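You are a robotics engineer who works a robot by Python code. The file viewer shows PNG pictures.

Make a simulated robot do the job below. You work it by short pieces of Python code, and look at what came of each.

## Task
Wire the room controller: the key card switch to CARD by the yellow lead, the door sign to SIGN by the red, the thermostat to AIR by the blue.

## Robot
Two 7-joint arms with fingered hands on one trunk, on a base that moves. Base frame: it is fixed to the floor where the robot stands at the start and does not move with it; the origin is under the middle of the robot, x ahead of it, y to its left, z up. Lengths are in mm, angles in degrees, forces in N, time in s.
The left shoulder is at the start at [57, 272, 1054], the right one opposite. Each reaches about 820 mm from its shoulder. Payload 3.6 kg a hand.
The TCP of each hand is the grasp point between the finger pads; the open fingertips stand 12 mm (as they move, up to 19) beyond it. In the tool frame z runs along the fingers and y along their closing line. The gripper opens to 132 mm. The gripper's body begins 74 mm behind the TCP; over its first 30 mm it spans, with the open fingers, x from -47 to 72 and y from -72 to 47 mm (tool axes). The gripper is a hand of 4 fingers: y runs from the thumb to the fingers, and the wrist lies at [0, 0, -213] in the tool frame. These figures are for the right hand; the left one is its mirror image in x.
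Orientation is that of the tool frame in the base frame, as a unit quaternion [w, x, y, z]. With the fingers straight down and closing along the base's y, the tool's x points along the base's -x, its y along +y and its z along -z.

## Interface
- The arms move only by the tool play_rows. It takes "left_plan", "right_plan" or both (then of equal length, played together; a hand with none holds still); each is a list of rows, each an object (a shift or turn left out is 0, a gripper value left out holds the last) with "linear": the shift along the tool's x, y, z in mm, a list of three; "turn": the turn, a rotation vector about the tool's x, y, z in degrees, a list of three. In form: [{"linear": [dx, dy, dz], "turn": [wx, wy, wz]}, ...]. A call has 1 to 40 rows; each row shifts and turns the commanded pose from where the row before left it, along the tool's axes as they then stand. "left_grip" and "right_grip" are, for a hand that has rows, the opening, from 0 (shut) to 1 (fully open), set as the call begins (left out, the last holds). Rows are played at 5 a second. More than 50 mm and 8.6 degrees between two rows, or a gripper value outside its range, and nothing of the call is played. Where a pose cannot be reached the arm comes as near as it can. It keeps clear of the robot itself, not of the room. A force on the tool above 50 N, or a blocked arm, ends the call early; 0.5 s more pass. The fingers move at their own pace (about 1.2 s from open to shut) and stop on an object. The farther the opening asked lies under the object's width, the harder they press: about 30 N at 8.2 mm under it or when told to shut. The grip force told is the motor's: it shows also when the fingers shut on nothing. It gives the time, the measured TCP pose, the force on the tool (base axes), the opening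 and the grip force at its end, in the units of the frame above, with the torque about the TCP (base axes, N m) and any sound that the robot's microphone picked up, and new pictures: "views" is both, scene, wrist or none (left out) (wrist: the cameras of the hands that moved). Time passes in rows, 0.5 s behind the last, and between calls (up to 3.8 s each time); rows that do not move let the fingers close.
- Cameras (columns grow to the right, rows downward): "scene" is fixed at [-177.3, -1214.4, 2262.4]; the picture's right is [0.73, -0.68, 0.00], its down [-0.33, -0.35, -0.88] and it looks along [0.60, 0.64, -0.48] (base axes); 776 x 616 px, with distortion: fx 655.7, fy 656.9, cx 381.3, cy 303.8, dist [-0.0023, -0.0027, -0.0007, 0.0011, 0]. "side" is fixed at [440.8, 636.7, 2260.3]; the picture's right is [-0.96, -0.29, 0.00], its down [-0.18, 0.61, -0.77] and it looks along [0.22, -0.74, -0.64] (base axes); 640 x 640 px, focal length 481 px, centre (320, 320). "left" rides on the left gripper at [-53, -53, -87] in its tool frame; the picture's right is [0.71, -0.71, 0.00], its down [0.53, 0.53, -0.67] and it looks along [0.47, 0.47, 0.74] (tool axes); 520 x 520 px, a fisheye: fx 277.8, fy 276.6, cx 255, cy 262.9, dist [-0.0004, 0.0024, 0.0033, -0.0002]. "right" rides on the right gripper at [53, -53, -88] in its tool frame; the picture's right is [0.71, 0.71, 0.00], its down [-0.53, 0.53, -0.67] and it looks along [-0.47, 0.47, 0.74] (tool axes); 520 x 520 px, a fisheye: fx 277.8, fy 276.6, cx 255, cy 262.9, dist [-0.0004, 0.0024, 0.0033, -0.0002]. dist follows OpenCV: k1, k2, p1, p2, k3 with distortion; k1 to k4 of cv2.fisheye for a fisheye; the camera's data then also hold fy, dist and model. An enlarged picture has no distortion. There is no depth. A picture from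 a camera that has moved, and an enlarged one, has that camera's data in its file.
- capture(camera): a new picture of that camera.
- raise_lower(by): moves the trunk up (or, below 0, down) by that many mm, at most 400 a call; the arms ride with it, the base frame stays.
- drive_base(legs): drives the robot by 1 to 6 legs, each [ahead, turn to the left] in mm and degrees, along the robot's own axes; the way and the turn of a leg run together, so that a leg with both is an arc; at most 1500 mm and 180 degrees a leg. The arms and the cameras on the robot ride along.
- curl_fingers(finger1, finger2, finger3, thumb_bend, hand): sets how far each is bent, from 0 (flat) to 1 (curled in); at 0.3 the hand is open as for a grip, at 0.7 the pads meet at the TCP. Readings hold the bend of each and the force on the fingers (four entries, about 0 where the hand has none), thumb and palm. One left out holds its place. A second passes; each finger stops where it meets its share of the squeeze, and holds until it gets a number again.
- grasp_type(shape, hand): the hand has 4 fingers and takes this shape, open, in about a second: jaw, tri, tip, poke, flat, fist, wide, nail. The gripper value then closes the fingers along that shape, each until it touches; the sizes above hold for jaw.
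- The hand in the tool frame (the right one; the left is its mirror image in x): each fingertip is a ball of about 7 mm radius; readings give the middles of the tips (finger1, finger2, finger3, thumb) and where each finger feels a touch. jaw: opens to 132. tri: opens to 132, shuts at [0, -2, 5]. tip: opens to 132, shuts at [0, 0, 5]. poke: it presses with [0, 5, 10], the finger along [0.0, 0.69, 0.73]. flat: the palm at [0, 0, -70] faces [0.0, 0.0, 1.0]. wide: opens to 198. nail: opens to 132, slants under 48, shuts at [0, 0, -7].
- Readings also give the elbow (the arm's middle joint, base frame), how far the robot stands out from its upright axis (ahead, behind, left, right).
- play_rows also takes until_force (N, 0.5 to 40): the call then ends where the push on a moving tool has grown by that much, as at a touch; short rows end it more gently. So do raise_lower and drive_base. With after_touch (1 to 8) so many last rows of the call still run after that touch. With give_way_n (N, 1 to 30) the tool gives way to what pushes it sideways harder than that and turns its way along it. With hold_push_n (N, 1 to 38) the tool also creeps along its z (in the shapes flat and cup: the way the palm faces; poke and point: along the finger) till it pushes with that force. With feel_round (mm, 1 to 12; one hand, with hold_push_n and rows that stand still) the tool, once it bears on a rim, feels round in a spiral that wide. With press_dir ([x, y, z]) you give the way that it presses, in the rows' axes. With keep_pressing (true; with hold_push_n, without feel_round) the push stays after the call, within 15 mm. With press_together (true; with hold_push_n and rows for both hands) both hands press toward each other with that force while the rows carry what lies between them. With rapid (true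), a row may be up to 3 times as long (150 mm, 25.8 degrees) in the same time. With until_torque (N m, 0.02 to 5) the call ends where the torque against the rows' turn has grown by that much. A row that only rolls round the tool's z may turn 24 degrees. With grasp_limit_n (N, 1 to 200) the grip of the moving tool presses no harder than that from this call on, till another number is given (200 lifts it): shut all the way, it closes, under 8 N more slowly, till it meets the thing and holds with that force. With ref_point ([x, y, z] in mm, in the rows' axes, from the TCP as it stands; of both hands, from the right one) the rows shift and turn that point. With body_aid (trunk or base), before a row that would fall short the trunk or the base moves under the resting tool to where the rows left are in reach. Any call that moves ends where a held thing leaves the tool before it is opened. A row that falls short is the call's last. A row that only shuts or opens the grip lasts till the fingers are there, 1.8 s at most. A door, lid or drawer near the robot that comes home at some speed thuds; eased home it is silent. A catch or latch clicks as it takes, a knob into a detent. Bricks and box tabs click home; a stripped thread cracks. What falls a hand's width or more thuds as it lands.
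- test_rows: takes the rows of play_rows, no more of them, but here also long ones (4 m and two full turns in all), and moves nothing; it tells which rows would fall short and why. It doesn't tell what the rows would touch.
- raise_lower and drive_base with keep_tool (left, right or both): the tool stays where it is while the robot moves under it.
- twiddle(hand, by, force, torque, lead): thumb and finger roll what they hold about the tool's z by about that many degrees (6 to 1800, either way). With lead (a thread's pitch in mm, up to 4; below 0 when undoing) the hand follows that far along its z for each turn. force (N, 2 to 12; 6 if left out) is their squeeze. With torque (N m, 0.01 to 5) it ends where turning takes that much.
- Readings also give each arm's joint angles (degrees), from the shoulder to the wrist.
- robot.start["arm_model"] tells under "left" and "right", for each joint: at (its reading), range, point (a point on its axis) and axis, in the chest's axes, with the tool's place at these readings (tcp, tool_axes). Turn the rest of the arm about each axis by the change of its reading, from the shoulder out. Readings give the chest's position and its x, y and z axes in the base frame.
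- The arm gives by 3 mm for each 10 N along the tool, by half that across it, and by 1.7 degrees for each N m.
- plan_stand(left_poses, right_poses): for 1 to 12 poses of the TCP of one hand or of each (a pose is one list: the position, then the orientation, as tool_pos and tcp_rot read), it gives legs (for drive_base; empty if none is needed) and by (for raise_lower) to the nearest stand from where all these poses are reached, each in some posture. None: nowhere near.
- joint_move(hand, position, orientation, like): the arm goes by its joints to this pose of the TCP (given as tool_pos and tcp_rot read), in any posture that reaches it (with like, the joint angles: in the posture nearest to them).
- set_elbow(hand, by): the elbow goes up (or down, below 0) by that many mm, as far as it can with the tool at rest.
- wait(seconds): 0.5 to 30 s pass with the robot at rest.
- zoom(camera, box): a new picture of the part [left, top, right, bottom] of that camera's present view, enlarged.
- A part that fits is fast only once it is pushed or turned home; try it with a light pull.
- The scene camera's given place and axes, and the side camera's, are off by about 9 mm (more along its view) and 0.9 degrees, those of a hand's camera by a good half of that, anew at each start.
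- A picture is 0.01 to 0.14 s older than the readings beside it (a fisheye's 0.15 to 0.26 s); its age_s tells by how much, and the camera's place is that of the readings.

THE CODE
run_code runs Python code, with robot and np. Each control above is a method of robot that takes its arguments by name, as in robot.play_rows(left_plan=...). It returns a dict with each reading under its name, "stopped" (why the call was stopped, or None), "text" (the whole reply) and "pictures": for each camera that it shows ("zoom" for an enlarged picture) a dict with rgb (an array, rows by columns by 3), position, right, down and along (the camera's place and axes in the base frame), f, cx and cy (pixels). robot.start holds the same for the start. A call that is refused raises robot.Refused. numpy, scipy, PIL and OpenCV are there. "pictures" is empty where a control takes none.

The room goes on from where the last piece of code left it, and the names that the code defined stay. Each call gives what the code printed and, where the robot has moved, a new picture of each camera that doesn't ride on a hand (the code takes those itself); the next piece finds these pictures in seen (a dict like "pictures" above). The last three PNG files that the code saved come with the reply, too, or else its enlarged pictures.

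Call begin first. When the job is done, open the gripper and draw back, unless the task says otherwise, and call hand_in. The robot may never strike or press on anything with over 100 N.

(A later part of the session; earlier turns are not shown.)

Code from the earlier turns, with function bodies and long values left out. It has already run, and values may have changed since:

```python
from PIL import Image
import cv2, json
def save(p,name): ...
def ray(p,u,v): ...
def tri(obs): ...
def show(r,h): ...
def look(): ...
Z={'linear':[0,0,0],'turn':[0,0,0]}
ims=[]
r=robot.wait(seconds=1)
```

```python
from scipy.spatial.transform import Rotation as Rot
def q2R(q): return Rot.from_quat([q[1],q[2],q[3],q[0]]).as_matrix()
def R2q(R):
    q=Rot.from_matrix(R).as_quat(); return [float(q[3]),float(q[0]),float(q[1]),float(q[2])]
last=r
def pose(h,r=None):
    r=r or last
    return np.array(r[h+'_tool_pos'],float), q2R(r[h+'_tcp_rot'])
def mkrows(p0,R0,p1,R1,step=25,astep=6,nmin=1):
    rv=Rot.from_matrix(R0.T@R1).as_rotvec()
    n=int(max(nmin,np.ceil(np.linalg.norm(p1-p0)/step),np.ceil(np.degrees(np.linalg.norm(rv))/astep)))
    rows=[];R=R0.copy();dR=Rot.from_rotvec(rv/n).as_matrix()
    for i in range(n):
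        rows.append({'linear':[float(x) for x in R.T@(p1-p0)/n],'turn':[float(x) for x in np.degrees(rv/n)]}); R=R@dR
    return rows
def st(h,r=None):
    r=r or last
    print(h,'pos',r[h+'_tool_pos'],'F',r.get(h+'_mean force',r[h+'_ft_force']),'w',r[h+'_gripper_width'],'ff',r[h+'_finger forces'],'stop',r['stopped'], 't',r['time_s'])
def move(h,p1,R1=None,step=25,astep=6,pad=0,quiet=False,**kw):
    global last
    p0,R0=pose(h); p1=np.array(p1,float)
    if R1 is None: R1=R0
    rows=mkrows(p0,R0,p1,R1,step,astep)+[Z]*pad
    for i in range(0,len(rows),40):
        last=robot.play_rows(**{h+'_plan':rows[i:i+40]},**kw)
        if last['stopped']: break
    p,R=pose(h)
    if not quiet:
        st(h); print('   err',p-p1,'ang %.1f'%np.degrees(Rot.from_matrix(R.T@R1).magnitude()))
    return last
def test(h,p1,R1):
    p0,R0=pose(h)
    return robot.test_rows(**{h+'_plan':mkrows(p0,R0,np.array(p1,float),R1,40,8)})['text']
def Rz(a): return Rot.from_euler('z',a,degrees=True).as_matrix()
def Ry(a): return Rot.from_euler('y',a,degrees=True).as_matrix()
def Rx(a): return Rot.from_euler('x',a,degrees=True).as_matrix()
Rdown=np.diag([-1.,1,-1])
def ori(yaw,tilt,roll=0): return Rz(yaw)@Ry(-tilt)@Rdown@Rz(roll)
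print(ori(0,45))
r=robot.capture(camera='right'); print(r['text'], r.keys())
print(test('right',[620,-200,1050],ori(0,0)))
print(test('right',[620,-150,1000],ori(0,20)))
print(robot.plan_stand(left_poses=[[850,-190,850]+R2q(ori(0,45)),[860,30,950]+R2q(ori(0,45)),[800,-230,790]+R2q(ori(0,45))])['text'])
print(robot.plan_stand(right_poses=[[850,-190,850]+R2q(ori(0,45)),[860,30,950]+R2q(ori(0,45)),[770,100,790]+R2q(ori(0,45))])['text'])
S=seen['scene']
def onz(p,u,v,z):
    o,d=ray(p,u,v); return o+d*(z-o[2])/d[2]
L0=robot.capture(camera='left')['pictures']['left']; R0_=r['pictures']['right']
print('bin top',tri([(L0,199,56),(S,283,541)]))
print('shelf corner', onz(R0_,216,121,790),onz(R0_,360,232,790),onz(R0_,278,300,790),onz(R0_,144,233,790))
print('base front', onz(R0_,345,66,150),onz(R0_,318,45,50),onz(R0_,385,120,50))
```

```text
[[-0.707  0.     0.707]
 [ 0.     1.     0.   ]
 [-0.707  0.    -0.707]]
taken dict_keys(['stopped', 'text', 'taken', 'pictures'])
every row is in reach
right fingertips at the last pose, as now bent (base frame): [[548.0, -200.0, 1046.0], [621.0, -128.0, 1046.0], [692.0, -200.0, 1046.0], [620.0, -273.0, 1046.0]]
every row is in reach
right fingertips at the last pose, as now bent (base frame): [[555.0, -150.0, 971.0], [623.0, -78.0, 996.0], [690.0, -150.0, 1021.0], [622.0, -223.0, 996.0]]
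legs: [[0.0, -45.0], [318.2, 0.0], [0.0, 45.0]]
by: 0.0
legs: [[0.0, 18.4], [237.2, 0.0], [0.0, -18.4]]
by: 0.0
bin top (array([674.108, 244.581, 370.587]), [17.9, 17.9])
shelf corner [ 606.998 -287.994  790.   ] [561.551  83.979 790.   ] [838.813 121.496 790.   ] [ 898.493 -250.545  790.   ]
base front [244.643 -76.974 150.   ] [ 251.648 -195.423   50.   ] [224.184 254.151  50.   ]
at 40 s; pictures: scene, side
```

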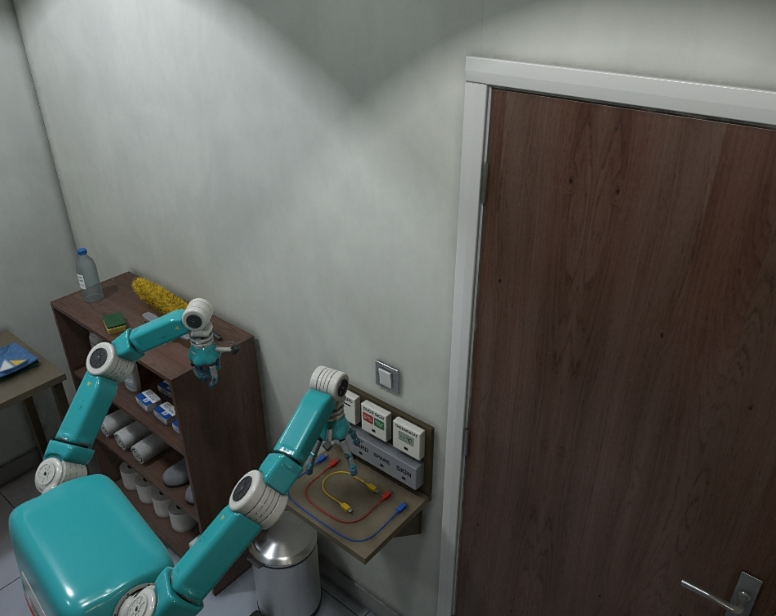

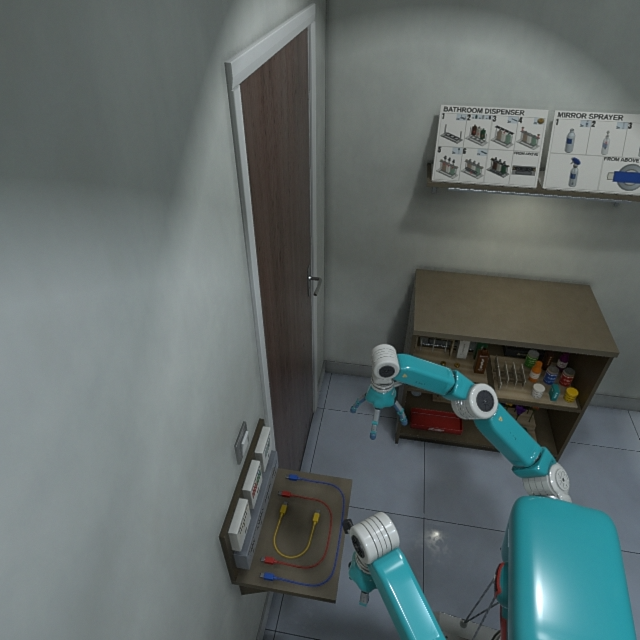

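```python
last=robot.wait(seconds=0.5)
move('right',[440,-261,1150],ori(0,0))
last=robot.drive_base(legs=[[0,-37],[249,0],[0,44]])
print(last['text'])
```

```text
right pos [442.3, -261.3, 1151.1] F [0.0, -0.4, 0.3] w 132.1 ff [0.1, 0.1, 0.0, 0.0, 0.1, 0.0] stop None t 42.5
   err [ 2.3 -0.3  1.1] ang 0.2
time_s: 48.8
left_tool_pos: [639.1, 97.3, 1189.2]
left_tcp_rot: [-0.001, -0.072, 0.997, -0.001]
left_ft_force: [-0.6, -0.3, -0.3]
left_ft_torque: [-0.01, 0.04, 0.02]
left_gripper_width: 18.6
left_grip_force: 0.0
left_shape: fingers
left_bend: [0.89, 0.64, 1.0, 0.65]
left_finger forces: [0.0, 0.0, 0.1, 0.0, 0.1, 0.0]
left_fingertips: [[12.2, 0.3, -23.3], [-0.6, 16.9, 4.7], [-16.5, 0.5, -41.7], [-0.3, -14.9, 5.0]]
left_joint angles: [134.7, 51.8, -87.1, 61.9, -54.7, 115.6, -45.5]
left_elbow: [419.3, 230.2, 1265.4]
right_tool_pos: [678.1, -364.1, 1150.3]
right_tcp_rot: [-0.001, -0.072, 0.997, 0.0]
right_ft_force: [-0.7, -0.2, -0.3]
right_ft_torque: [-0.02, 0.0, 0.01]
right_gripper_width: 132.1
right_grip_force: 0.2
right_shape: jaw
right_bend: [0.3, 0.3, 0.3, 0.3]
right_finger forces: [0.1, 0.0, 0.0, 0.1, 0.1, 0.1]
right_fingertips: [[72.4, -0.1, 5.9], [1.0, 71.5, 5.5], [-71.4, 0.5, 5.6], [0.1, -73.5, 4.4]]
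right_joint angles: [140.7, 66.1, -101.5, 81.2, -49.0, 105.9, 132.6]
right_elbow: [490.3, -558.8, 1268.0]
trunk travel left (down, up): [-301.0, 375.0]
robot x, y, heading: [203.3, -168.7, 8.2]
stands out: [548.0, 260.0, 434.0, 505.0]
chest position: [225.2, -167.6, 1023.1]
chest axes: [[0.9851, 0.1426, -0.096], [-0.1433, 0.9897, 0.0], [0.095, 0.0138, 0.9954]]
at 49 s; pictures: scene, side
```

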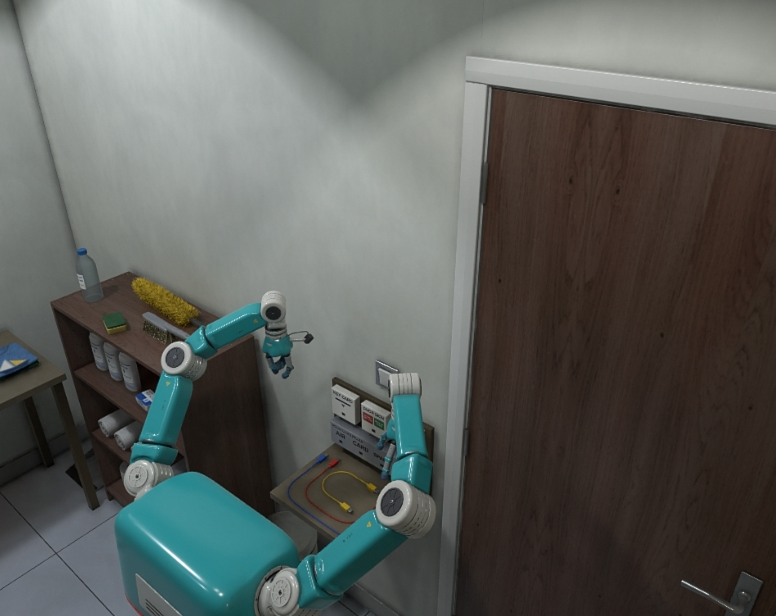

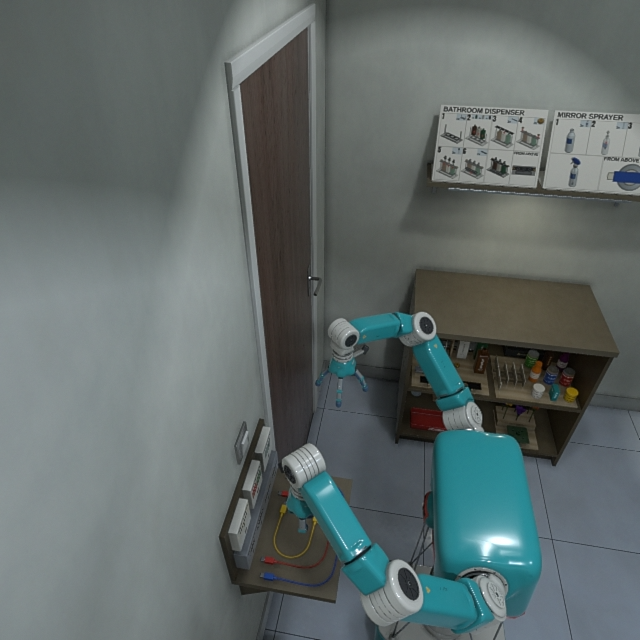

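```python
move('left',[600,190,1170],ori(8,0))
views=[]
def snap(cam,name=None):
    global last
    last=robot.wait(seconds=0.5)
    p=robot.capture(camera=cam)['pictures'][cam]
    p=dict(p); p['tp'],p['tR']=pose(cam); p['cam']=cam; p['tips']=np.array(last[cam+'_fingertips'])
    views.append(p)
    if name: save(p,name)
    return p
for i,(pp,o) in enumerate([([720,-230,980],ori(0,10)),([710,-110,930],ori(-30,15)),([700,-20,930],ori(-55,15))]):
    print(test('right',pp,o))
    move('right',pp,o); snap('right','abc'[i]+'.png')
print(last['right_joint angles'],last['right_elbow'],last['chest position'])
```

```text
left pos [601.7, 188.8, 1171.0] F [-0.3, 1.1, -0.4] w 18.6 ff [0.0, 0.0, 0.1, 0.0, 0.0, 0.0] stop None t 50.3
   err [ 1.7 -1.2  1. ] ang 0.3
every row is in reach
right fingertips at the last pose, as now bent (base frame): [[649.0, -230.0, 963.0], [720.0, -158.0, 976.0], [791.0, -231.0, 988.0], [720.0, -303.0, 976.0]]
right pos [718.0, -231.2, 982.4] F [0.5, -0.2, 1.0] w 132.1 ff [0.0, 0.0, 0.0, 0.0, 0.0, 0.0] stop None t 52.6
   err [-2.  -1.2  2.4] ang 0.2
right hand would fall short: row 4 (row 4: the arm would meet the robot's body; short by 5.0 mm and 1.0 degrees; another posture of the arm reaches the last pose; with body_aid the robot looks for a place from which the rows are in reach)
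right fingertips at the last pose, as now bent (base frame): [[654.0, -75.0, 904.0], [750.0, -48.0, 923.0], [774.0, -145.0, 942.0], [677.0, -173.0, 923.0]]
right pos [713.0, -113.5, 930.5] F [0.3, -0.1, -0.5] w 132.1 ff [0.0, 0.0, 0.0, 0.1, 0.1, 0.0] stop None t 54.7
   err [ 3.  -3.5  0.5] ang 0.7
right hand would fall short: row 1, 2, 3, 4 (row 1: the arm would meet the robot's body; short by 24.0 mm and 6.0 degrees; no clear posture reaches the last pose from here; it does with the base 100.0 mm ahead and 0.0 to the left; it does with the tool turned by [15.0, -2.0, 3.0] degrees about the base axes; with body_aid the robot looks for a place from which the rows are in reach)
right fingertips at the last pose, as now bent (base frame): [[661.0, 35.0, 906.0], [759.0, 20.0, 925.0], [741.0, -78.0, 944.0], [641.0, -64.0, 925.0]]
right pos [712.8, -113.7, 930.6] F [-0.5, -0.2, 0.2] w 132.1 ff [0.0, 0.1, 0.0, 0.0, 0.0, 0.0] stop None t 55.4
   err [ 12.8 -93.7   0.6] ang 25.8
[148.7, 9.0, -142.9, 75.8, -19.1, 56.3, 172.5] [473.3, -270.9, 1257.9] [225.1, -167.6, 1022.8]
at 56 s; pictures: scene, side, a.png, b.png, c.png
```

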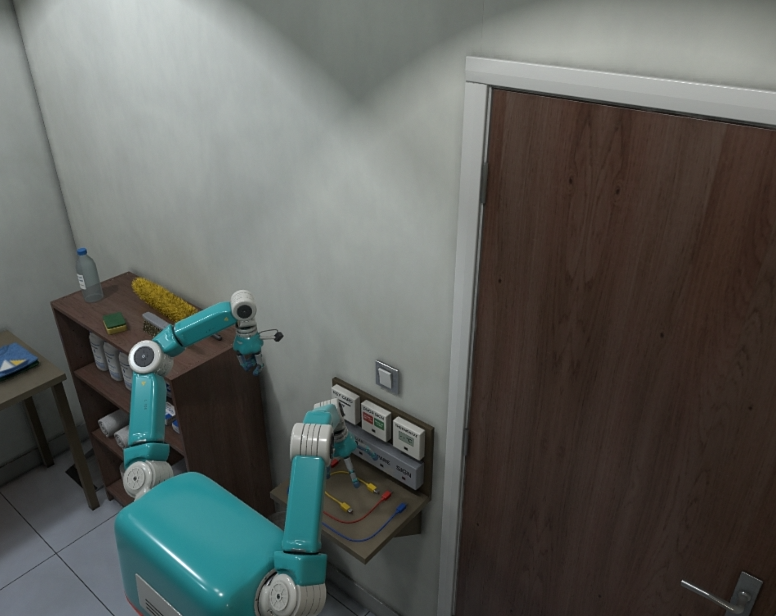

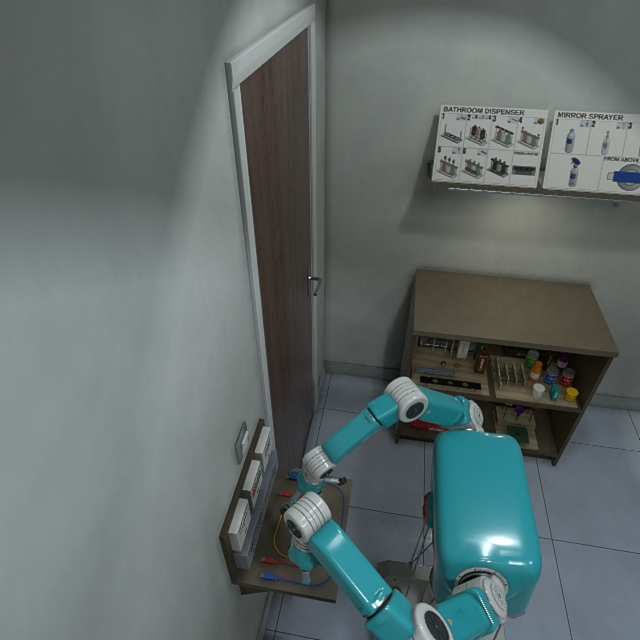

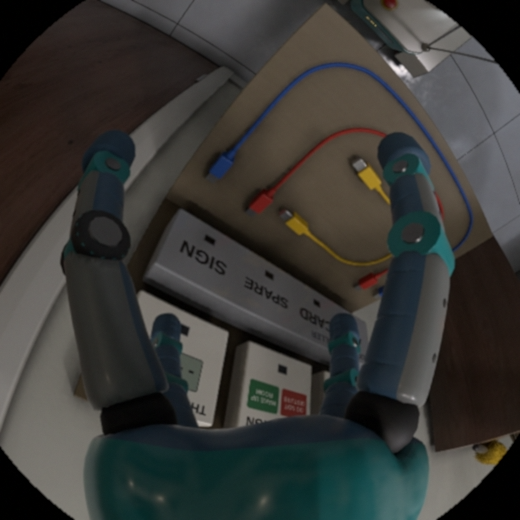

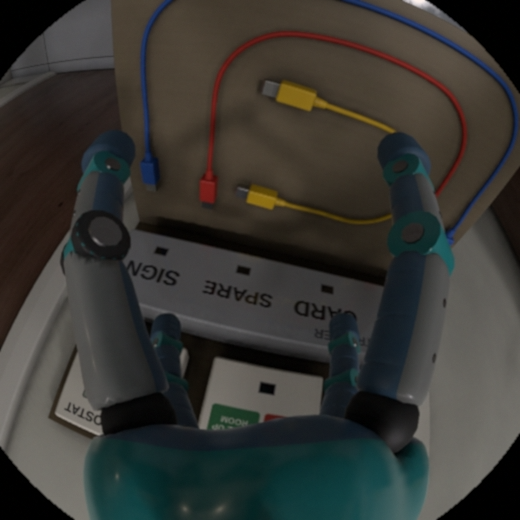

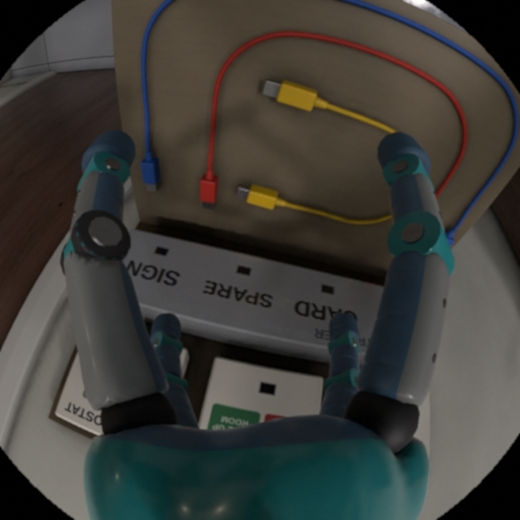

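```python
from scipy.optimize import least_squares
AM=robot.start['arm_model']
def chest(r=None):
    r=r or last
    return np.array(r['chest position']), np.array(r['chest axes']).T
def fk(h,q,ch=None):
    m=AM[h]; R=np.eye(3); t=np.zeros(3); pts=[]
    for i in range(7):
        a=np.array(m['axis'][i]);a=a/np.linalg.norm(a);p=np.array(m['point'][i])
        pts.append(R@p+t)
        Ri=Rot.from_rotvec(a*np.radians(q[i]-m['at'][i])).as_matrix()
        t=t+R@(p-Ri@p); R=R@Ri
    cp,cR=ch or chest()
    return cp+cR@(R@np.array(m['tcp'])+t), cR@R@np.array(m['tool_axes']).T, [cp+cR@p for p in pts]
for h in ['left','right']:
    p,R,pts=fk(h,last[h+'_joint angles']); print(p,pose(h)[0],np.abs(R-pose(h)[1]).max(),pts[3],last[h+'_elbow'])
def ik(h,p,R,q0,ch=None,w=0.02):
    lo,hi=np.array(AM[h]['range']).T; q0=np.clip(q0,lo+1,hi-1)
    def f(q):
        pp,RR,_=fk(h,q,ch); return np.r_[pp-p,200*Rot.from_matrix(R.T@RR).as_rotvec(),w*(q-q0)]
    s=least_squares(f,q0,bounds=(lo,hi),max_nfev=40)
    return s.x,np.linalg.norm(s.fun[:6])
def iks(h,p,R,n=14,ch=None):
    lo,hi=np.array(AM[h]['range']).T; out=[]
    rng=np.random.default_rng(0)
    for i in range(n):
        q,e=ik(h,np.array(p,float),R,lo+(hi-lo)*(0.15+0.7*rng.random(7)),ch)
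        if e<2: out.append((min((q-lo).min(),(hi-q).min()),q))
    out.sort(key=lambda x:-x[0])
    for m,q in out[:6]: print('  margin %.0f'%m,q.round(),'elbow',fk(h,q,ch)[2][3].round())
    return out
print('L'); iks('left',[820,-35,855],ori(7,45))
print('R0'); iks('right',[820,-185,855],ori(7,45))
print('R180'); iks('right',[820,-185,855],ori(7,45,180))
print('L yel'); iks('left',[688,-110,790],ori(-83,45))
print('L180'); iks('left',[820,-35,855],ori(7,45,180))
```

```text
[ 600.646  188.532 1172.68 ] [ 601.9  189.3 1170.8] 0.0021625302783741364 [ 357.765  292.602 1266.587] [355.9, 295.8, 1269.4]
[ 712.427 -114.407  933.509] [ 712.8 -113.7  930.6] 0.0034976960210485195 [ 474.389 -271.702 1259.098] [473.3, -270.9, 1257.9]
L
  margin 41 [ 106.   31. -100.   87. -123.   61.    4.] elbow [ 525.  175. 1109.]
  margin 35 [  99.   32.  -89.   87. -129.   68.   -2.] elbow [ 528.  189. 1072.]
  margin 34 [ 115.   28. -113.   87. -117.   51.   10.] elbow [ 519.  148. 1148.]
  margin 24 [  85.   29.  -70.   87. -140.   78.  -13.] elbow [ 525.  197. 1004.]
  margin 22 [ 58.   1. -22.  86.  -2. -93. 126.] elbow [477.  95. 850.]
  margin 19 [  81.   27.  -63.   87. -145.   82.  -18.] elbow [522. 194. 979.]
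R0
  margin 33 [ 82.  39. -69.  99.  40. -82. -10.] elbow [ 612. -487. 1004.]
  margin 31 [ 78.  37. -64.  99.  37. -84. -13.] elbow [ 610. -485.  983.]
  margin 19 [ 61.  22. -37.  98.  17. -96. -36.] elbow [ 576. -446.  879.]
  margin 18 [ 58.  18. -33.  98.  13. -97. -40.] elbow [ 567. -433.  864.]
  margin 13 [ 122.   34. -123.   99. -120.   47. -159.] elbow [ 585. -413. 1185.]
  margin 8 [ 133.   24. -139.   98.   63.  -33.   33.] elbow [ 554. -357. 1221.]
R180
  margin 37 [ 112.   39. -110.   99. -124.   57.   13.] elbow [ 601. -446. 1147.]
  margin 35 [ 101.   41.  -95.   99. -129.   67.    5.] elbow [ 611. -471. 1098.]
  margin 32 [  95.   41.  -87.   99. -132.   72.    1.] elbow [ 614. -480. 1071.]
  margin 25 [  83.   39.  -70.   99. -139.   81.   -9.] elbow [ 613. -487. 1009.]
  margin 19 [  76.   36.  -61.   99. -145.   86.  -15.] elbow [ 608. -484.  972.]
  margin 18 [  74.   35.  -58.   99. -146.   87.  -17.] elbow [ 606. -482.  963.]
L yel
  margin 47 [  60.   31.  -47.   91.  -95.   66. -125.] elbow [470. 242. 887.]
  margin 47 [  58.   29.  -44.   91.  -97.   68. -125.] elbow [467. 236. 877.]
  margin 46 [  71.   38.  -64.   91.  -82.   51. -126.] elbow [486. 263. 948.]
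  margin 44 [  56.   27.  -41.   91.  -99.   71. -126.] elbow [464. 229. 868.]
  margin 44 [  78.   41.  -75.   91.  -73.   43. -128.] elbow [494. 265. 984.]
  margin 43 [  79.   41.  -77.   92.  -71.   42. -129.] elbow [495. 265. 990.]
L180
  margin 36 [ 84.  29. -68.  87.  39. -79. -14.] elbow [524. 197. 997.]
  margin 35 [ 84.  28. -67.  87.  39. -80. -15.] elbow [524. 196. 995.]
  margin 25 [ 69.  18. -44.  86.  20. -90. -33.] elbow [507. 166. 910.]
  margin 23 [ 64.  12. -36.  86.  12. -92. -40.] elbow [497. 143. 883.]
  margin 22 [ 123.   24. -125.   87.   69.  -42.   16.] elbow [ 510.  115. 1178.]
  margin 10 [  72.   21.  -50.   86. -154.   88.  153.] elbow [513. 178. 932.]
at 56 s; pictures: none, as the robot has not moved
```

```python
def go(h,p,R,force=False,**kw):
    t=test(h,p,R)
    if not t.startswith('every row') and not force:
        print('NOT MOVED:',t); return None
    return move(h,p,R,**kw)
views.pop()
go('right',[690,-260,980],ori(7,20)); snap('right','a.png')
go('right',[690,-260,980],ori(7,20,-90)); print(last['right_joint angles'])
go('right',[720,-220,950],ori(7,45,-179)); print(last['right_joint angles'],last['right_elbow']); snap('right','b.png')
go('right',[770,-150,900],ori(7,55,180)); print(last['right_joint angles'],last['right_elbow']); snap('right','c.png')
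```

```text
right pos [689.2, -261.9, 981.6] F [1.0, 0.7, 0.5] w 132.1 ff [0.0, 0.0, 0.0, 0.0, 0.0, 0.1] stop None t 57.8
   err [-0.8 -1.9  1.6] ang 0.3
right pos [689.4, -257.8, 979.2] F [-0.2, -0.6, 0.1] w 132.1 ff [0.0, 0.0, 0.0, 0.0, 0.0, 0.1] stop None t 61.7
   err [-0.6  2.2 -0.8] ang 0.4
[140.3, 57.3, -115.5, 112.9, -69.9, 60.9, 72.7]
right pos [723.2, -220.6, 949.3] F [0.4, 0.5, 0.6] w 132.1 ff [0.0, 0.0, 0.1, 0.0, 0.0, 0.0] stop None t 65.4
   err [ 3.2 -0.6 -0.7] ang 0.4
[140.4, 46.7, -122.1, 123.0, -111.6, 54.0, 24.7] [519.7, -464.2, 1273.3]
right pos [767.5, -148.9, 900.6] F [0.1, -0.3, 0.1] w 132.1 ff [0.1, 0.1, 0.0, 0.0, 0.0, 0.1] stop None t 67.2
   err [-2.5  1.1  0.6] ang 0.2
[129.9, 29.8, -121.3, 109.7, -127.9, 59.4, 37.7] [560.3, -382.2, 1223.9]
at 68 s; pictures: scene, side, a.png, b.png, c.png
```

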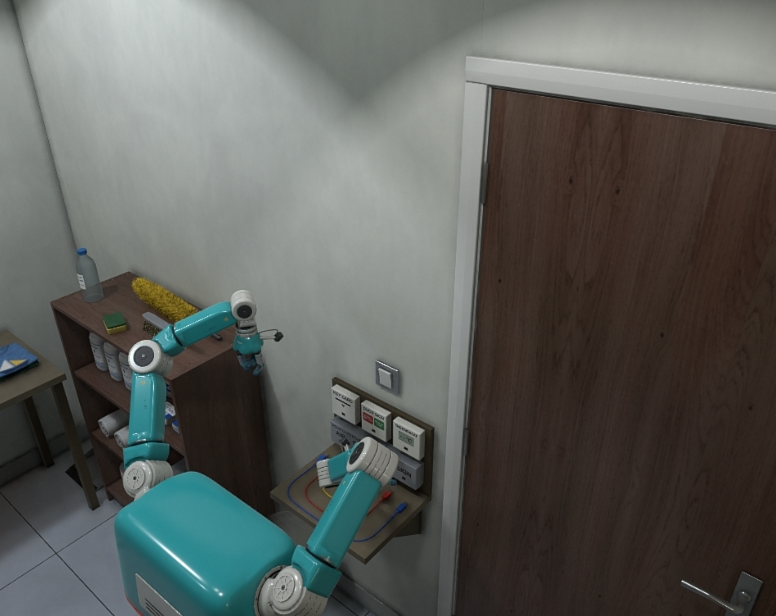

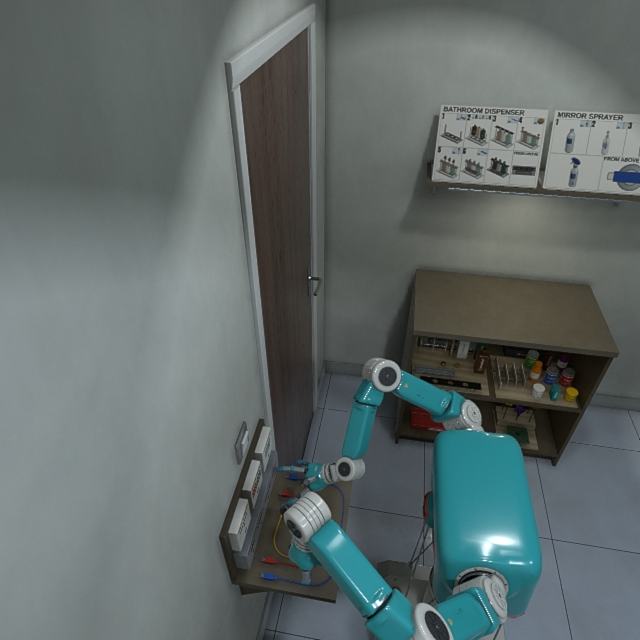

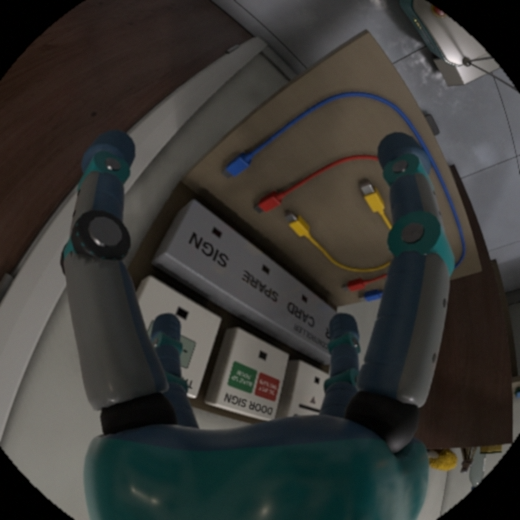

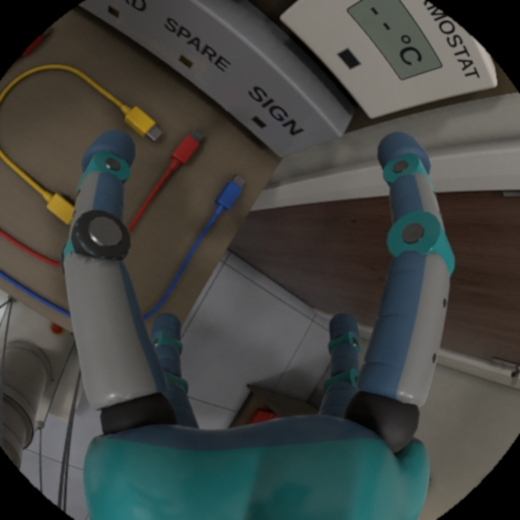

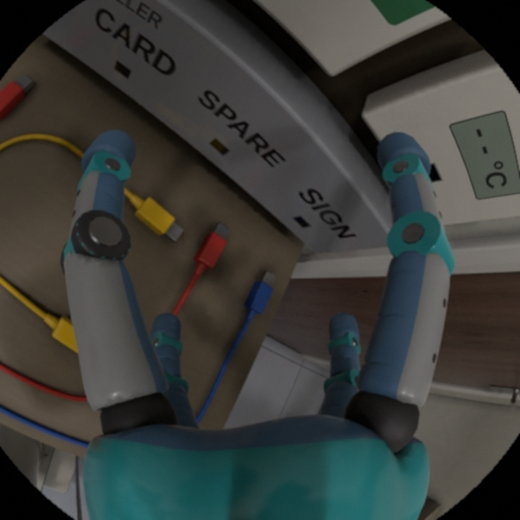

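```python
go('right',[740,-40,905],ori(15,60,180)); snap('right','a.png')
go('right',[720,-330,960],ori(7,45,180))
robot.grasp_type(shape='jaw',hand='left'); last=robot.wait(seconds=0.5)
go('left',[690,80,960],ori(7,45)); snap('left','b.png')
go('left',[755,-50,900],ori(7,55)); snap('left','c.png')
print(last['left_joint angles'],last['left_elbow'])
```

```text
right pos [740.6, -42.4, 905.7] F [1.1, -0.4, -0.1] w 132.1 ff [0.0, 0.0, 0.0, 0.0, 0.0, 0.0] stop None t 69.2
   err [ 0.6 -2.4  0.7] ang 0.3
right pos [720.2, -326.5, 960.4] F [1.0, -0.2, -0.5] w 132.1 ff [0.1, 0.0, 0.0, 0.0, 0.0, 0.0] stop None t 72.5
   err [0.2 3.5 0.4] ang 0.3
left pos [690.2, 80.6, 959.9] F [0.6, 0.6, -0.8] w 131.6 ff [0.0, 0.0, 0.0, 0.1, 0.1, 0.0] stop None t 77.0
   err [ 0.2  0.6 -0.1] ang 0.2
left pos [755.1, -50.5, 899.0] F [0.3, -0.5, 0.2] w 131.6 ff [0.1, 0.1, 0.0, 0.1, 0.0, 0.1] stop None t 79.6
   err [ 0.1 -0.5 -1. ] ang 0.4
[118.8, 33.0, -107.6, 108.0, -131.6, 68.4, 26.5] [505.2, 162.5, 1173.7]
at 80 s; pictures: scene, side, a.png, b.png, c.png
```

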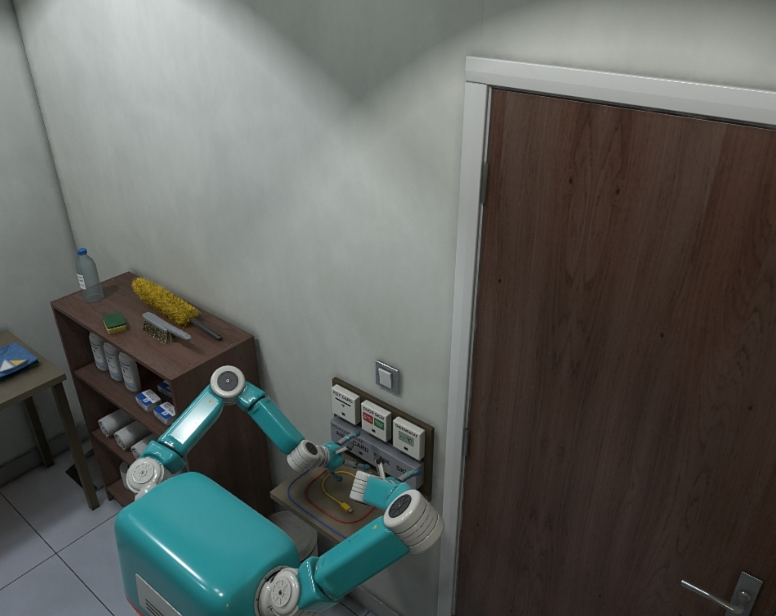

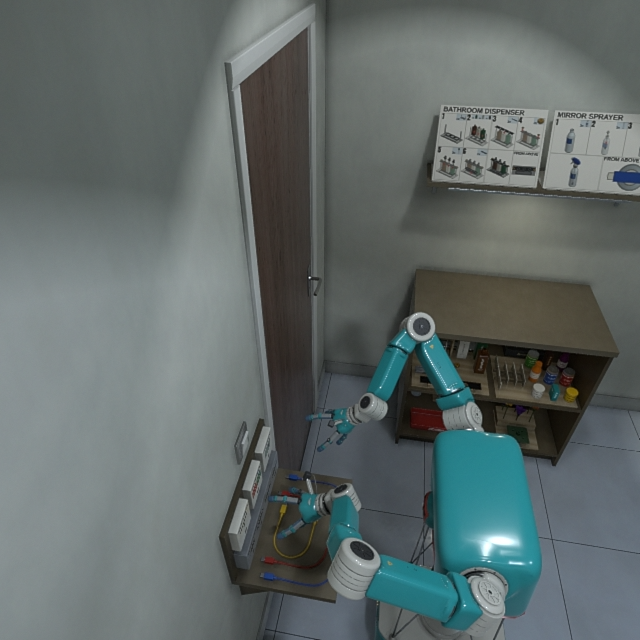

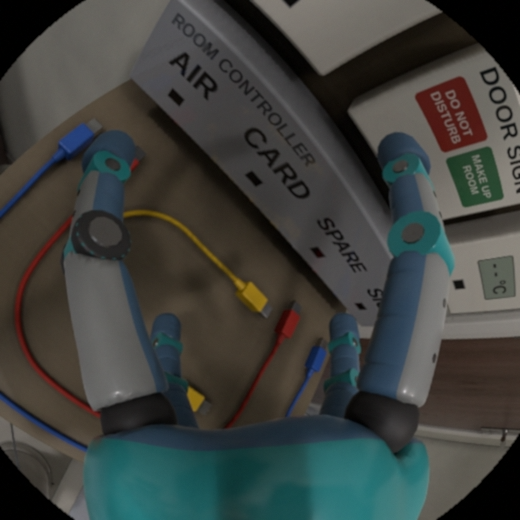

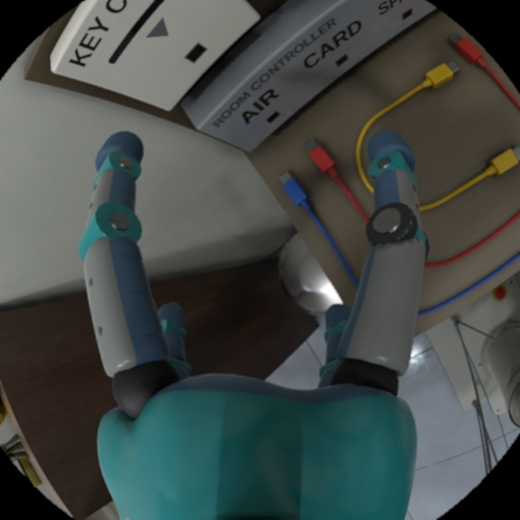

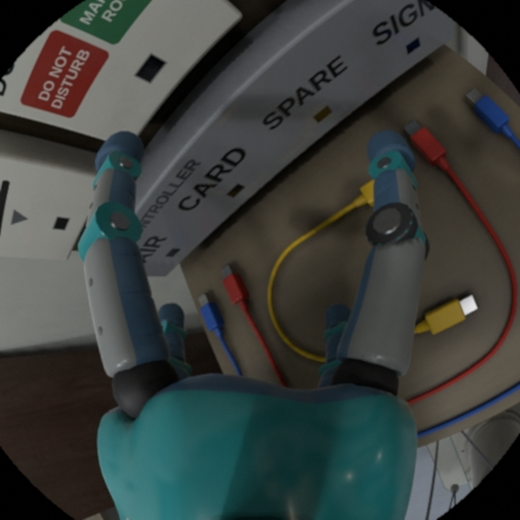

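```python
go('left',[740,-110,900],ori(-10,65)); snap('left','a.png')
go('left',[700,-20,930],ori(-50,35)); snap('left','b.png')
go('left',[700,30,930],ori(-30,25,-70)); snap('left','c.png')
print(last['left_joint angles'],last['left_elbow'],len(views))
```

```text
left pos [741.0, -108.7, 902.2] F [0.4, 0.6, 0.1] w 131.6 ff [0.0, 0.0, 0.0, 0.0, 0.1, 0.0] stop None t 81.2
   err [1.  1.3 2.2] ang 0.3
left pos [698.6, -20.9, 929.5] F [-0.3, -0.2, -0.2] w 131.6 ff [0.1, 0.0, 0.0, 0.1, 0.0, 0.0] stop None t 84.1
   err [-1.4 -0.9 -0.5] ang 0.2
NOT MOVED: left hand would fall short: row 2, 3, 4, 5, 6, 7, 8, 9, 10, 11, 12 (row 2: joint 3, 5 at its end (1 is at the shoulder); short by 6.0 mm and 7.0 degrees; another posture of the arm reaches the last pose; with body_aid the robot looks for a place from which the rows are in reach)
left fingertips at the last pose, as now bent (base frame): [[754.0, 76.0, 935.0], [660.0, 80.0, 896.0], [648.0, -19.0, 915.0], [743.0, -24.0, 954.0]]
[146.8, 39.6, -146.5, 107.1, -163.2, -16.4, 27.8] [417.2, 166.0, 1293.1] 11
at 85 s; pictures: scene, side, a.png, b.png, c.png
```

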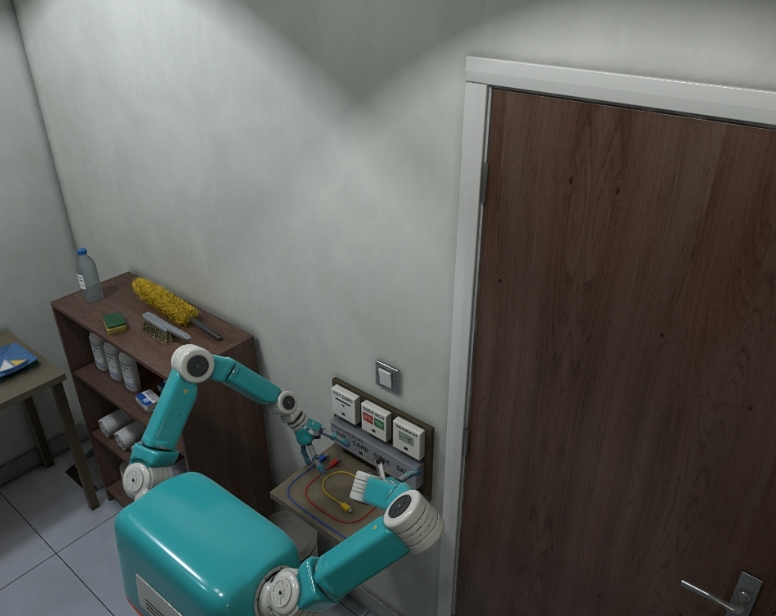

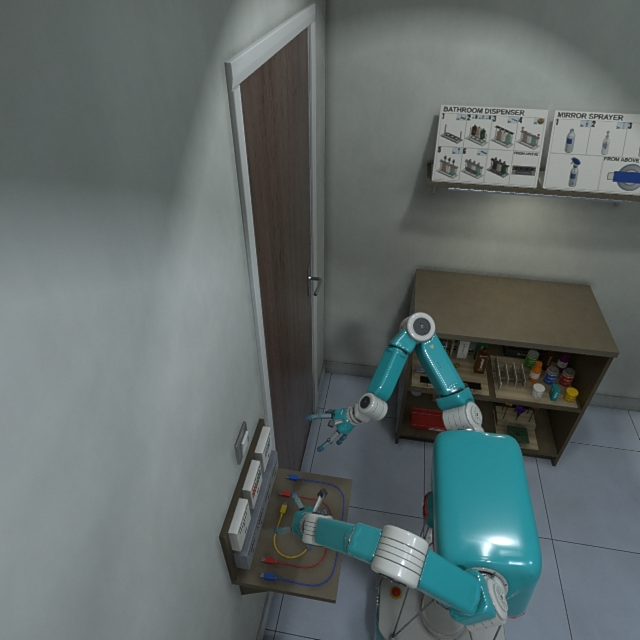

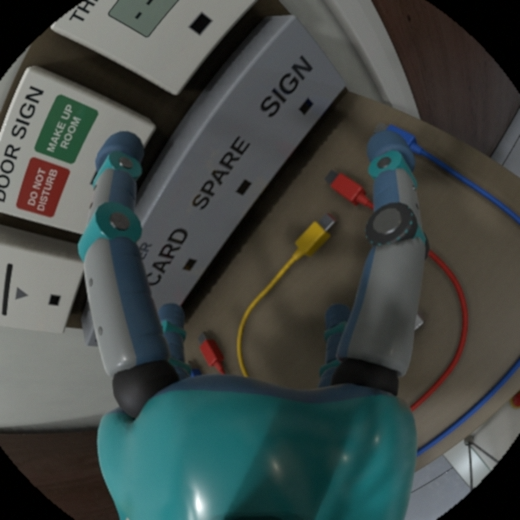

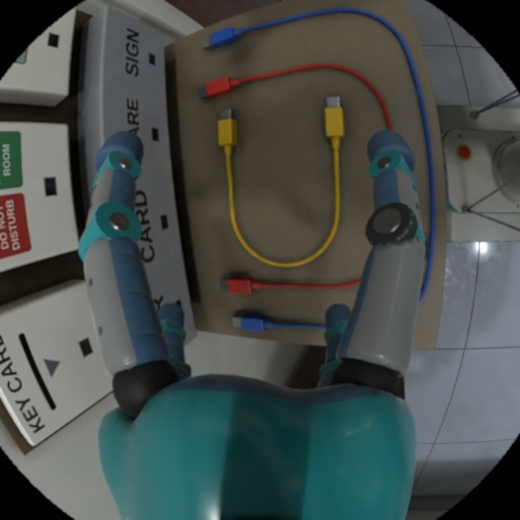

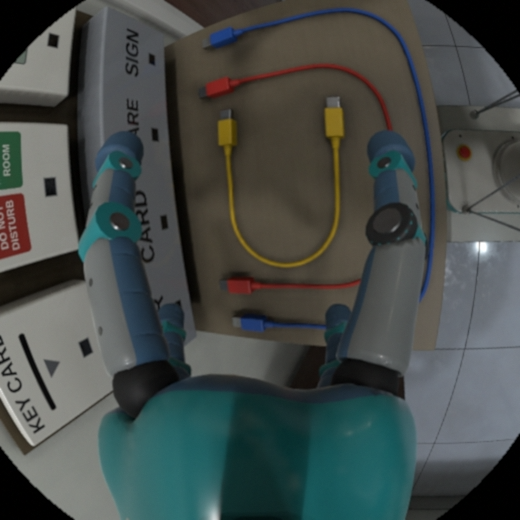

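```python
views.pop()
OBS={0:dict(SIGN=(209,240),SPARE=(269,275),CARD=(317,303),DOOR=(283,370),bR=(221,166),rR=(262,202),y1=(297,223),y2=(369,177)),
1:dict(SIGN=(161,251),SPARE=(244,270),CARD=(327,289),DOOR=(267,388),bR=(149,171),rR=(208,190),y1=(262,197),y2=(297,96)),
2:dict(SIGN=(217,231),SPARE=(265,269),CARD=(304,299),DOOR=(262,355),THERM=(182,313),KEY=(316,380),bR=(238,166),rR=(269,203),y1=(299,225),y2=(374,202)),
3:dict(SIGN=(259,122),SPARE=(186,61),CARD=(113,12),THERM=(348,58),bR=(229,194),rR=(185,150),y1=(140,121)),
4:dict(SIGN=(302,222),SPARE=(219,146),CARD=(122,69),bR=(259,297),rR=(212,250),y1=(154,216)),
5:dict(AIR=(176,97),CARD=(253,178),SPARE=(318,252),SIGN=(360,306),THERM=(459,285),y1=(252,297),rR=(288,323),bR=(316,358),bL=(76,140)),
6:dict(KEY=(196,52),AIR=(273,117),CARD=(341,60),SPARE=(407,14),y1=(440,75),rL=(321,158),bL=(295,192),rR=(468,49),y2=(505,161)),
7:dict(KEY=(61,223),DOOR=(151,67),AIR=(173,252),CARD=(235,190),SPARE=(322,114),SIGN=(413,45),rR=(427,144),bR=(490,112),y2=(445,316),rL=(234,288),bL=(210,316)),
8:dict(KEY=(54,300),THERM=(201,23),CARD=(189,264),SPARE=(244,186),SIGN=(306,106),y1=(313,238),rR=(347,187)),
9:dict(KEY=(85,346),DOOR=(50,186),THERM=(53,40),CARD=(164,222),SPARE=(155,134),SIGN=(152,59),y1=(227,133),y2=(334,121),rR=(218,87),bR=(222,37),rL=(239,286),bL=(253,324))}
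from scipy import ndimage as ndi
def cmask(rgb,c):
    a=rgb.astype(float);R_,G,B=a[...,0],a[...,1],a[...,2]
    if c=='y': return (R_-B>0.5*R_)&(G>0.6*R_)&(R_>50)
    if c=='r': return (R_>1.9*G)&(R_>1.7*B)&(R_>45)
    if c=='b': return (B>2.2*R_)&(B>1.55*G)&(B>45)
def refine(p,name,u,v,S=4,W=26):
    pad=cv2.copyMakeBorder(p['rgb'],W,W,W,W,cv2.BORDER_REPLICATE)
    u,v=int(round(u)),int(round(v))
    c=cv2.resize(pad[v:v+2*W+1,u:u+2*W+1],None,fx=S,fy=S,interpolation=cv2.INTER_CUBIC); m0=int((W+.5)*S)
    if name.isupper():
        g=c[...,1].astype(float)*0.4+c[...,2]*0.3+c[...,0]*.3
        g=c.min(2).astype(float)
        bg=np.percentile(g[m0-13*S:m0+13*S,m0-13*S:m0+13*S],75); fg=np.median(g[m0-S:m0+S,m0-S:m0+S]); m=g<(bg+fg)/2
    else:
        m=ndi.binary_opening(cmask(c,name[0]),iterations=int(3.2*S))
    lab,n=ndi.label(m); l=lab[m0,m0]
    if l==0: return None
    y,x=ndi.center_of_mass(lab==l)
    return u-W+(x+.5)/S-.5, v-W+(y+.5)/S-.5
obs=[]
for i,d in OBS.items():
    for n,(u,v) in d.items():
        q=refine(views[i],n,u,v)
        if q is None or np.hypot(q[0]-u,q[1]-v)>2.5: print('keep',i,n,q,(u,v)); q=(u,v)
        obs.append((i,n,q[0],q[1]))
def camR(p): return np.array([p['right'],p['down'],p['along']],float).T
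for p in views: print(p['cam'],p['tR'].T@(p['position']-p['tp']),Rot.from_matrix(p['tR'].T@camR(p)).as_rotvec(degrees=True))
def proj_c(p,Xc):
    Xc=np.atleast_2d(Xc)
    if 'dist' in p and len(p['dist'])==4:
        r=np.hypot(Xc[:,0],Xc[:,1])+1e-9; th=np.arctan2(r,Xc[:,2]); k=p['dist']
        td=th*(1+k[0]*th**2+k[1]*th**4+k[2]*th**6+k[3]*th**8)
        return np.c_[p['f']*td*Xc[:,0]/r+p['cx'],p['fy']*td*Xc[:,1]/r+p['cy']]
    return np.c_[p['f']*Xc[:,0]/Xc[:,2]+p['cx'],p.get('fy',p['f'])*Xc[:,1]/Xc[:,2]+p['cy']]
names=sorted({o[1] for o in obs})
X0={n:tri([(views[i],u,v) for i,m,u,v in obs if m==n])[0] for n in names}
def corr(p,c):
    R=camR(p); return np.array(p['position'])+R@c[:3], R@Rot.from_rotvec(np.radians(c[3:])).as_matrix()
def res(x):
    out=[]
    for i,n,u,v in obs:
        p=views[i]; c=x[:6] if p['cam']=='left' else x[6:12]
        o,R=corr(p,c); k=12+3*names.index(n)
        out+=list((proj_c(p,R.T@(x[k:k+3]-o))[0]-[u,v])*(1 if n.isupper() else 0.5))
    return np.r_[out,x[:3]/8,x[3:6]/1.,x[6:9]/8,x[9:12]/1.]
s=least_squares(res,np.r_[np.zeros(12),np.concatenate([X0[n] for n in names])],loss='soft_l1')
CAL={'left':s.x[:6],'right':s.x[6:12]}; PT={n:s.x[12+3*i:15+3*i] for i,n in enumerate(names)}
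print(CAL,'rms',np.sqrt(np.mean(s.fun[:-12]**2)))
for n in names: print(n,PT[n],X0[n])
e=s.fun[:-12].reshape(-1,2)
for i in range(10): print(i,np.array([e[k] for k,o in enumerate(obs) if o[0]==i and o[1].isupper()]).round(1).tolist())
```

```text
keep 0 bR (np.float64(222.39788507217247), np.float64(163.90446281746756)) (221, 166)
keep 0 y1 (np.float64(301.74398361495133), np.float64(228.07469278033795)) (297, 223)
keep 0 y2 (np.float64(372.43473967102705), np.float64(181.14798925009714)) (369, 177)
keep 1 rR (np.float64(208.0299589201878), np.float64(186.49360328638497)) (208, 190)
keep 2 y1 (np.float64(304.2528031709756), np.float64(231.42085059277247)) (299, 225)
keep 2 y2 (np.float64(377.15462258630777), np.float64(205.53302369806906)) (374, 202)
keep 3 bR (np.float64(227.1481556471801), np.float64(196.5983470770137)) (229, 194)
keep 3 rR (np.float64(182.15550803525142), np.float64(153.4463322965267)) (185, 150)
keep 3 y1 (np.float64(135.61196959572337), np.float64(117.72105746742399)) (140, 121)
keep 4 rR (np.float64(208.7359446459549), np.float64(253.3310400567734)) (212, 250)
keep 4 y1 (np.float64(151.46770827417797), np.float64(213.22570134590268)) (154, 216)
keep 5 y1 (np.float64(248.05241813506768), np.float64(293.0335305906375)) (252, 297)
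keep 5 bL (np.float64(73.07042078086783), np.float64(142.14173611740193)) (76, 140)
keep 6 y1 (np.float64(435.7922701511335), np.float64(77.10907325776658)) (440, 75)
keep 6 rL (np.float64(323.8479755297679), np.float64(161.31899596367305)) (321, 158)
keep 6 rR (np.float64(470.0132105815938), np.float64(52.141509124327165)) (468, 49)
keep 6 y2 (np.float64(500.38483933577743), np.float64(164.01369419883545)) (505, 161)
keep 7 rR (np.float64(430.35045702061456), np.float64(147.45014585764295)) (427, 144)
keep 7 bR (np.float64(493.5919454484324), np.float64(116.08450659830208)) (490, 112)
keep 7 y2 (np.float64(442.1322408026756), np.float64(317.9885284280937)) (445, 316)
keep 8 y1 (np.float64(308.8240883089024), np.float64(241.68093493028243)) (313, 238)
keep 8 rR (np.float64(350.2898043478261), np.float64(190.17445652173913)) (347, 187)
keep 9 y2 (np.float64(334.2129928315412), np.float64(124.9328853046595)) (334, 121)
keep 9 rR (np.float64(221.44421751340312), np.float64(86.52125351033955)) (218, 87)
keep 9 rL (np.float64(243.5317480258435), np.float64(284.9518126346016)) (239, 286)
right [ 52.471 -53.814 -87.961] [-39.768 -16.473  42.993]
right [ 52.955 -54.172 -88.725] [-39.831 -16.411  42.853]
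right [ 52.554 -51.55  -87.477] [-39.715 -16.492  42.824]
right [ 53.093 -53.533 -88.774] [-39.629 -16.349  42.88 ]
right [ 53.519 -53.397 -87.746] [-39.703 -16.571  42.807]
right [ 53.63  -55.953 -86.531] [-39.626 -16.472  42.923]
left [-54.858 -53.047 -87.896] [-39.698  16.429 -42.867]
left [-53.671 -51.569 -87.534] [-39.65   16.54  -42.861]
left [-51.646 -54.677 -85.788] [-39.752  16.397 -42.966]
left [-53.958 -52.929 -86.375] [-39.805  16.395 -42.968]
{'left': array([  0.209,  -1.19 , -13.476,  -0.506,   0.166,   0.118]), 'right': array([-0.984, -3.579, -2.416,  0.231,  0.481,  0.02 ])} rms 0.549658327226716
AIR [817.872  63.746 847.785] [820.285  66.391 840.141]
CARD [830.094 -21.172 845.796] [829.665 -21.242 845.661]
DOOR [848.143 -62.803 951.624] [849.985 -59.942 950.221]
KEY [833.256  60.947 952.179] [836.477  64.687 945.243]
SIGN [ 851.367 -192.18   845.469] [ 849.266 -189.169  846.687]
SPARE [ 840.943 -106.724  845.386] [ 840.12  -104.911  845.243]
THERM [ 865.085 -186.794  950.755] [ 863.616 -184.371  947.637]
bL [758.96   93.966 794.556] [762.66   97.561 784.027]
bR [ 803.404 -231.103  786.627] [ 802.321 -227.683  788.928]
rL [776.23   52.573 793.081] [780.74   57.198 783.399]
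rR [ 805.184 -165.286  788.354] [ 804.908 -161.892  789.116]
y1 [ 794.644 -111.08   786.407] [ 794.638 -109.337  787.785]
y2 [ 684.054 -115.787  791.91 ] [ 689.412 -109.716  788.555]
0 [[0.5, -0.1], [0.3, -0.0], [0.3, 0.1], [0.6, 0.1]]
1 [[0.7, 0.1], [0.5, 0.1], [0.3, 0.4], [-0.1, 0.3]]
2 [[-0.5, -1.1], [-0.5, -1.0], [-0.1, -0.6], [-0.1, -0.3], [-1.1, -1.2], [-0.2, 0.1]]
3 [[-0.4, 0.4], [-0.3, 0.5], [-0.5, 0.4], [-0.7, 0.4]]
4 [[0.3, -0.9], [0.5, -1.1], [0.6, -1.3]]
5 [[-0.0, 0.1], [0.2, 0.6], [0.4, 1.0], [0.2, 0.8], [0.3, 1.0]]
6 [[0.2, 0.1], [0.3, 0.4], [-0.2, 0.3], [-0.2, 0.4]]
7 [[-0.1, -1.3], [0.1, -0.5], [-0.4, -0.4], [0.6, -1.5], [0.2, -1.0], [0.0, -0.8]]
8 [[-0.6, 0.7], [-1.1, 0.2], [-0.3, 0.6], [-0.3, 0.8], [-0.3, 0.5]]
9 [[0.7, 0.0], [0.5, 0.4], [-0.6, 0.4], [0.8, 0.3], [0.5, 0.2], [0.1, -0.3]]
at 85 s; pictures: none, as the robot has not moved
```

```python
obs=[]
for i,d in OBS.items():
    for n,(u,v) in d.items():
        if not n.isupper(): obs.append((i,n,u,v)); continue
        q=refine(views[i],n,u,v); obs.append((i,n,q[0],q[1]))
NOM={}
for h in ['left','right']:
    vs=[p for p in views if p['cam']==h]
    NOM[h]=(np.mean([p['tR'].T@(p['position']-p['tp']) for p in vs],0),Rot.from_matrix([p['tR'].T@camR(p) for p in vs]).mean().as_matrix())
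print(NOM)
NOM['left']=(np.array([-53,-53,-87.]),NOM['left'][1]);NOM['right']=(np.array([53,-53,-88.]),NOM['right'][1])
def campose(p,mode,c):
    h=p['cam']
    o1,R1=np.array(p['position']),camR(p); o2,R2=p['tp']+p['tR']@NOM[h][0],p['tR']@NOM[h][1]
    o=o1*(1-mode)+o2*mode; R=R1 if mode<0.7 else R2
    return o+R@c[:3], R@Rot.from_rotvec(np.radians(c[3:])).as_matrix()
def fit(mode,pv):
    nP=12+3*len(names)
    def res(x):
        out=[];cp=[]
        for i,p in enumerate(views[:10]):
            o,R=campose(p,mode,x[:6] if p['cam']=='left' else x[6:12]); d=x[nP+6*i:nP+6*i+6]
            cp.append((o+d[:3]*pv,R@Rot.from_rotvec(np.radians(d[3:]*0.08*pv)).as_matrix()))
        for i,n,u,v in obs:
            o,R=cp[i]; k=12+3*names.index(n)
            out+=list((proj_c(views[i],R.T@(x[k:k+3]-o))[0]-[u,v])*(4 if n.isupper() else 0.7))
        return np.r_[out,x[:3]/6,x[3:6]/.6,x[6:9]/6,x[9:12]/.6,x[nP:]]
    s=least_squares(res,np.r_[np.zeros(12),np.concatenate([X0[n] for n in names]),np.zeros(60)])
    print(mode,pv,'cost',s.cost,s.x[:12]); return s
for mode in [0,0.5,1]: s=fit(mode,0.001)
ss={m:fit(m,0.7) for m in [0,0.5,1]}
```

```text
{'left': (array([-53.533, -53.056, -86.898]), array([[ 0.707,  0.526,  0.472],
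       [-0.707,  0.526,  0.473],
       [ 0.   , -0.668,  0.744]])), 'right': (array([ 53.037, -53.737, -87.869]), array([[ 0.708, -0.525, -0.472],
       [ 0.707,  0.527,  0.473],
       [ 0.   , -0.668,  0.744]]))}
0 0.001 cost 235.69806230740124 [  0.07   -2.273 -14.298  -0.798   0.204   0.054  -1.25   -3.68   -2.863
   0.203   0.538   0.13 ]
0.5 0.001 cost 135.48747358417336 [ -0.328  -0.273 -12.968  -0.187   0.357   0.04   -0.977  -4.399  -2.658
   0.114   0.474  -0.107]
1 0.001 cost 262.89291769263735 [ -0.149   2.098 -12.573   0.443   0.421   0.077  -1.107  -3.933  -2.947
   0.174   0.51   -0.24 ]
0 0.7 cost 20.970842906404283 [  0.177   0.382 -12.574  -0.035   0.204   0.113  -1.316  -3.456  -2.312
   0.247   0.57    0.114]
0.5 0.7 cost 16.234274213844916 [  0.422   0.148 -12.004   0.02    0.244   0.032  -1.618  -3.9    -1.87
   0.254   0.576   0.011]
1 0.7 cost 23.279456790062575 [  0.793   0.392 -12.336   0.114   0.268  -0.02   -1.948  -3.658  -2.224
   0.304   0.613  -0.044]
at 85 s; pictures: none, as the robot has not moved
```

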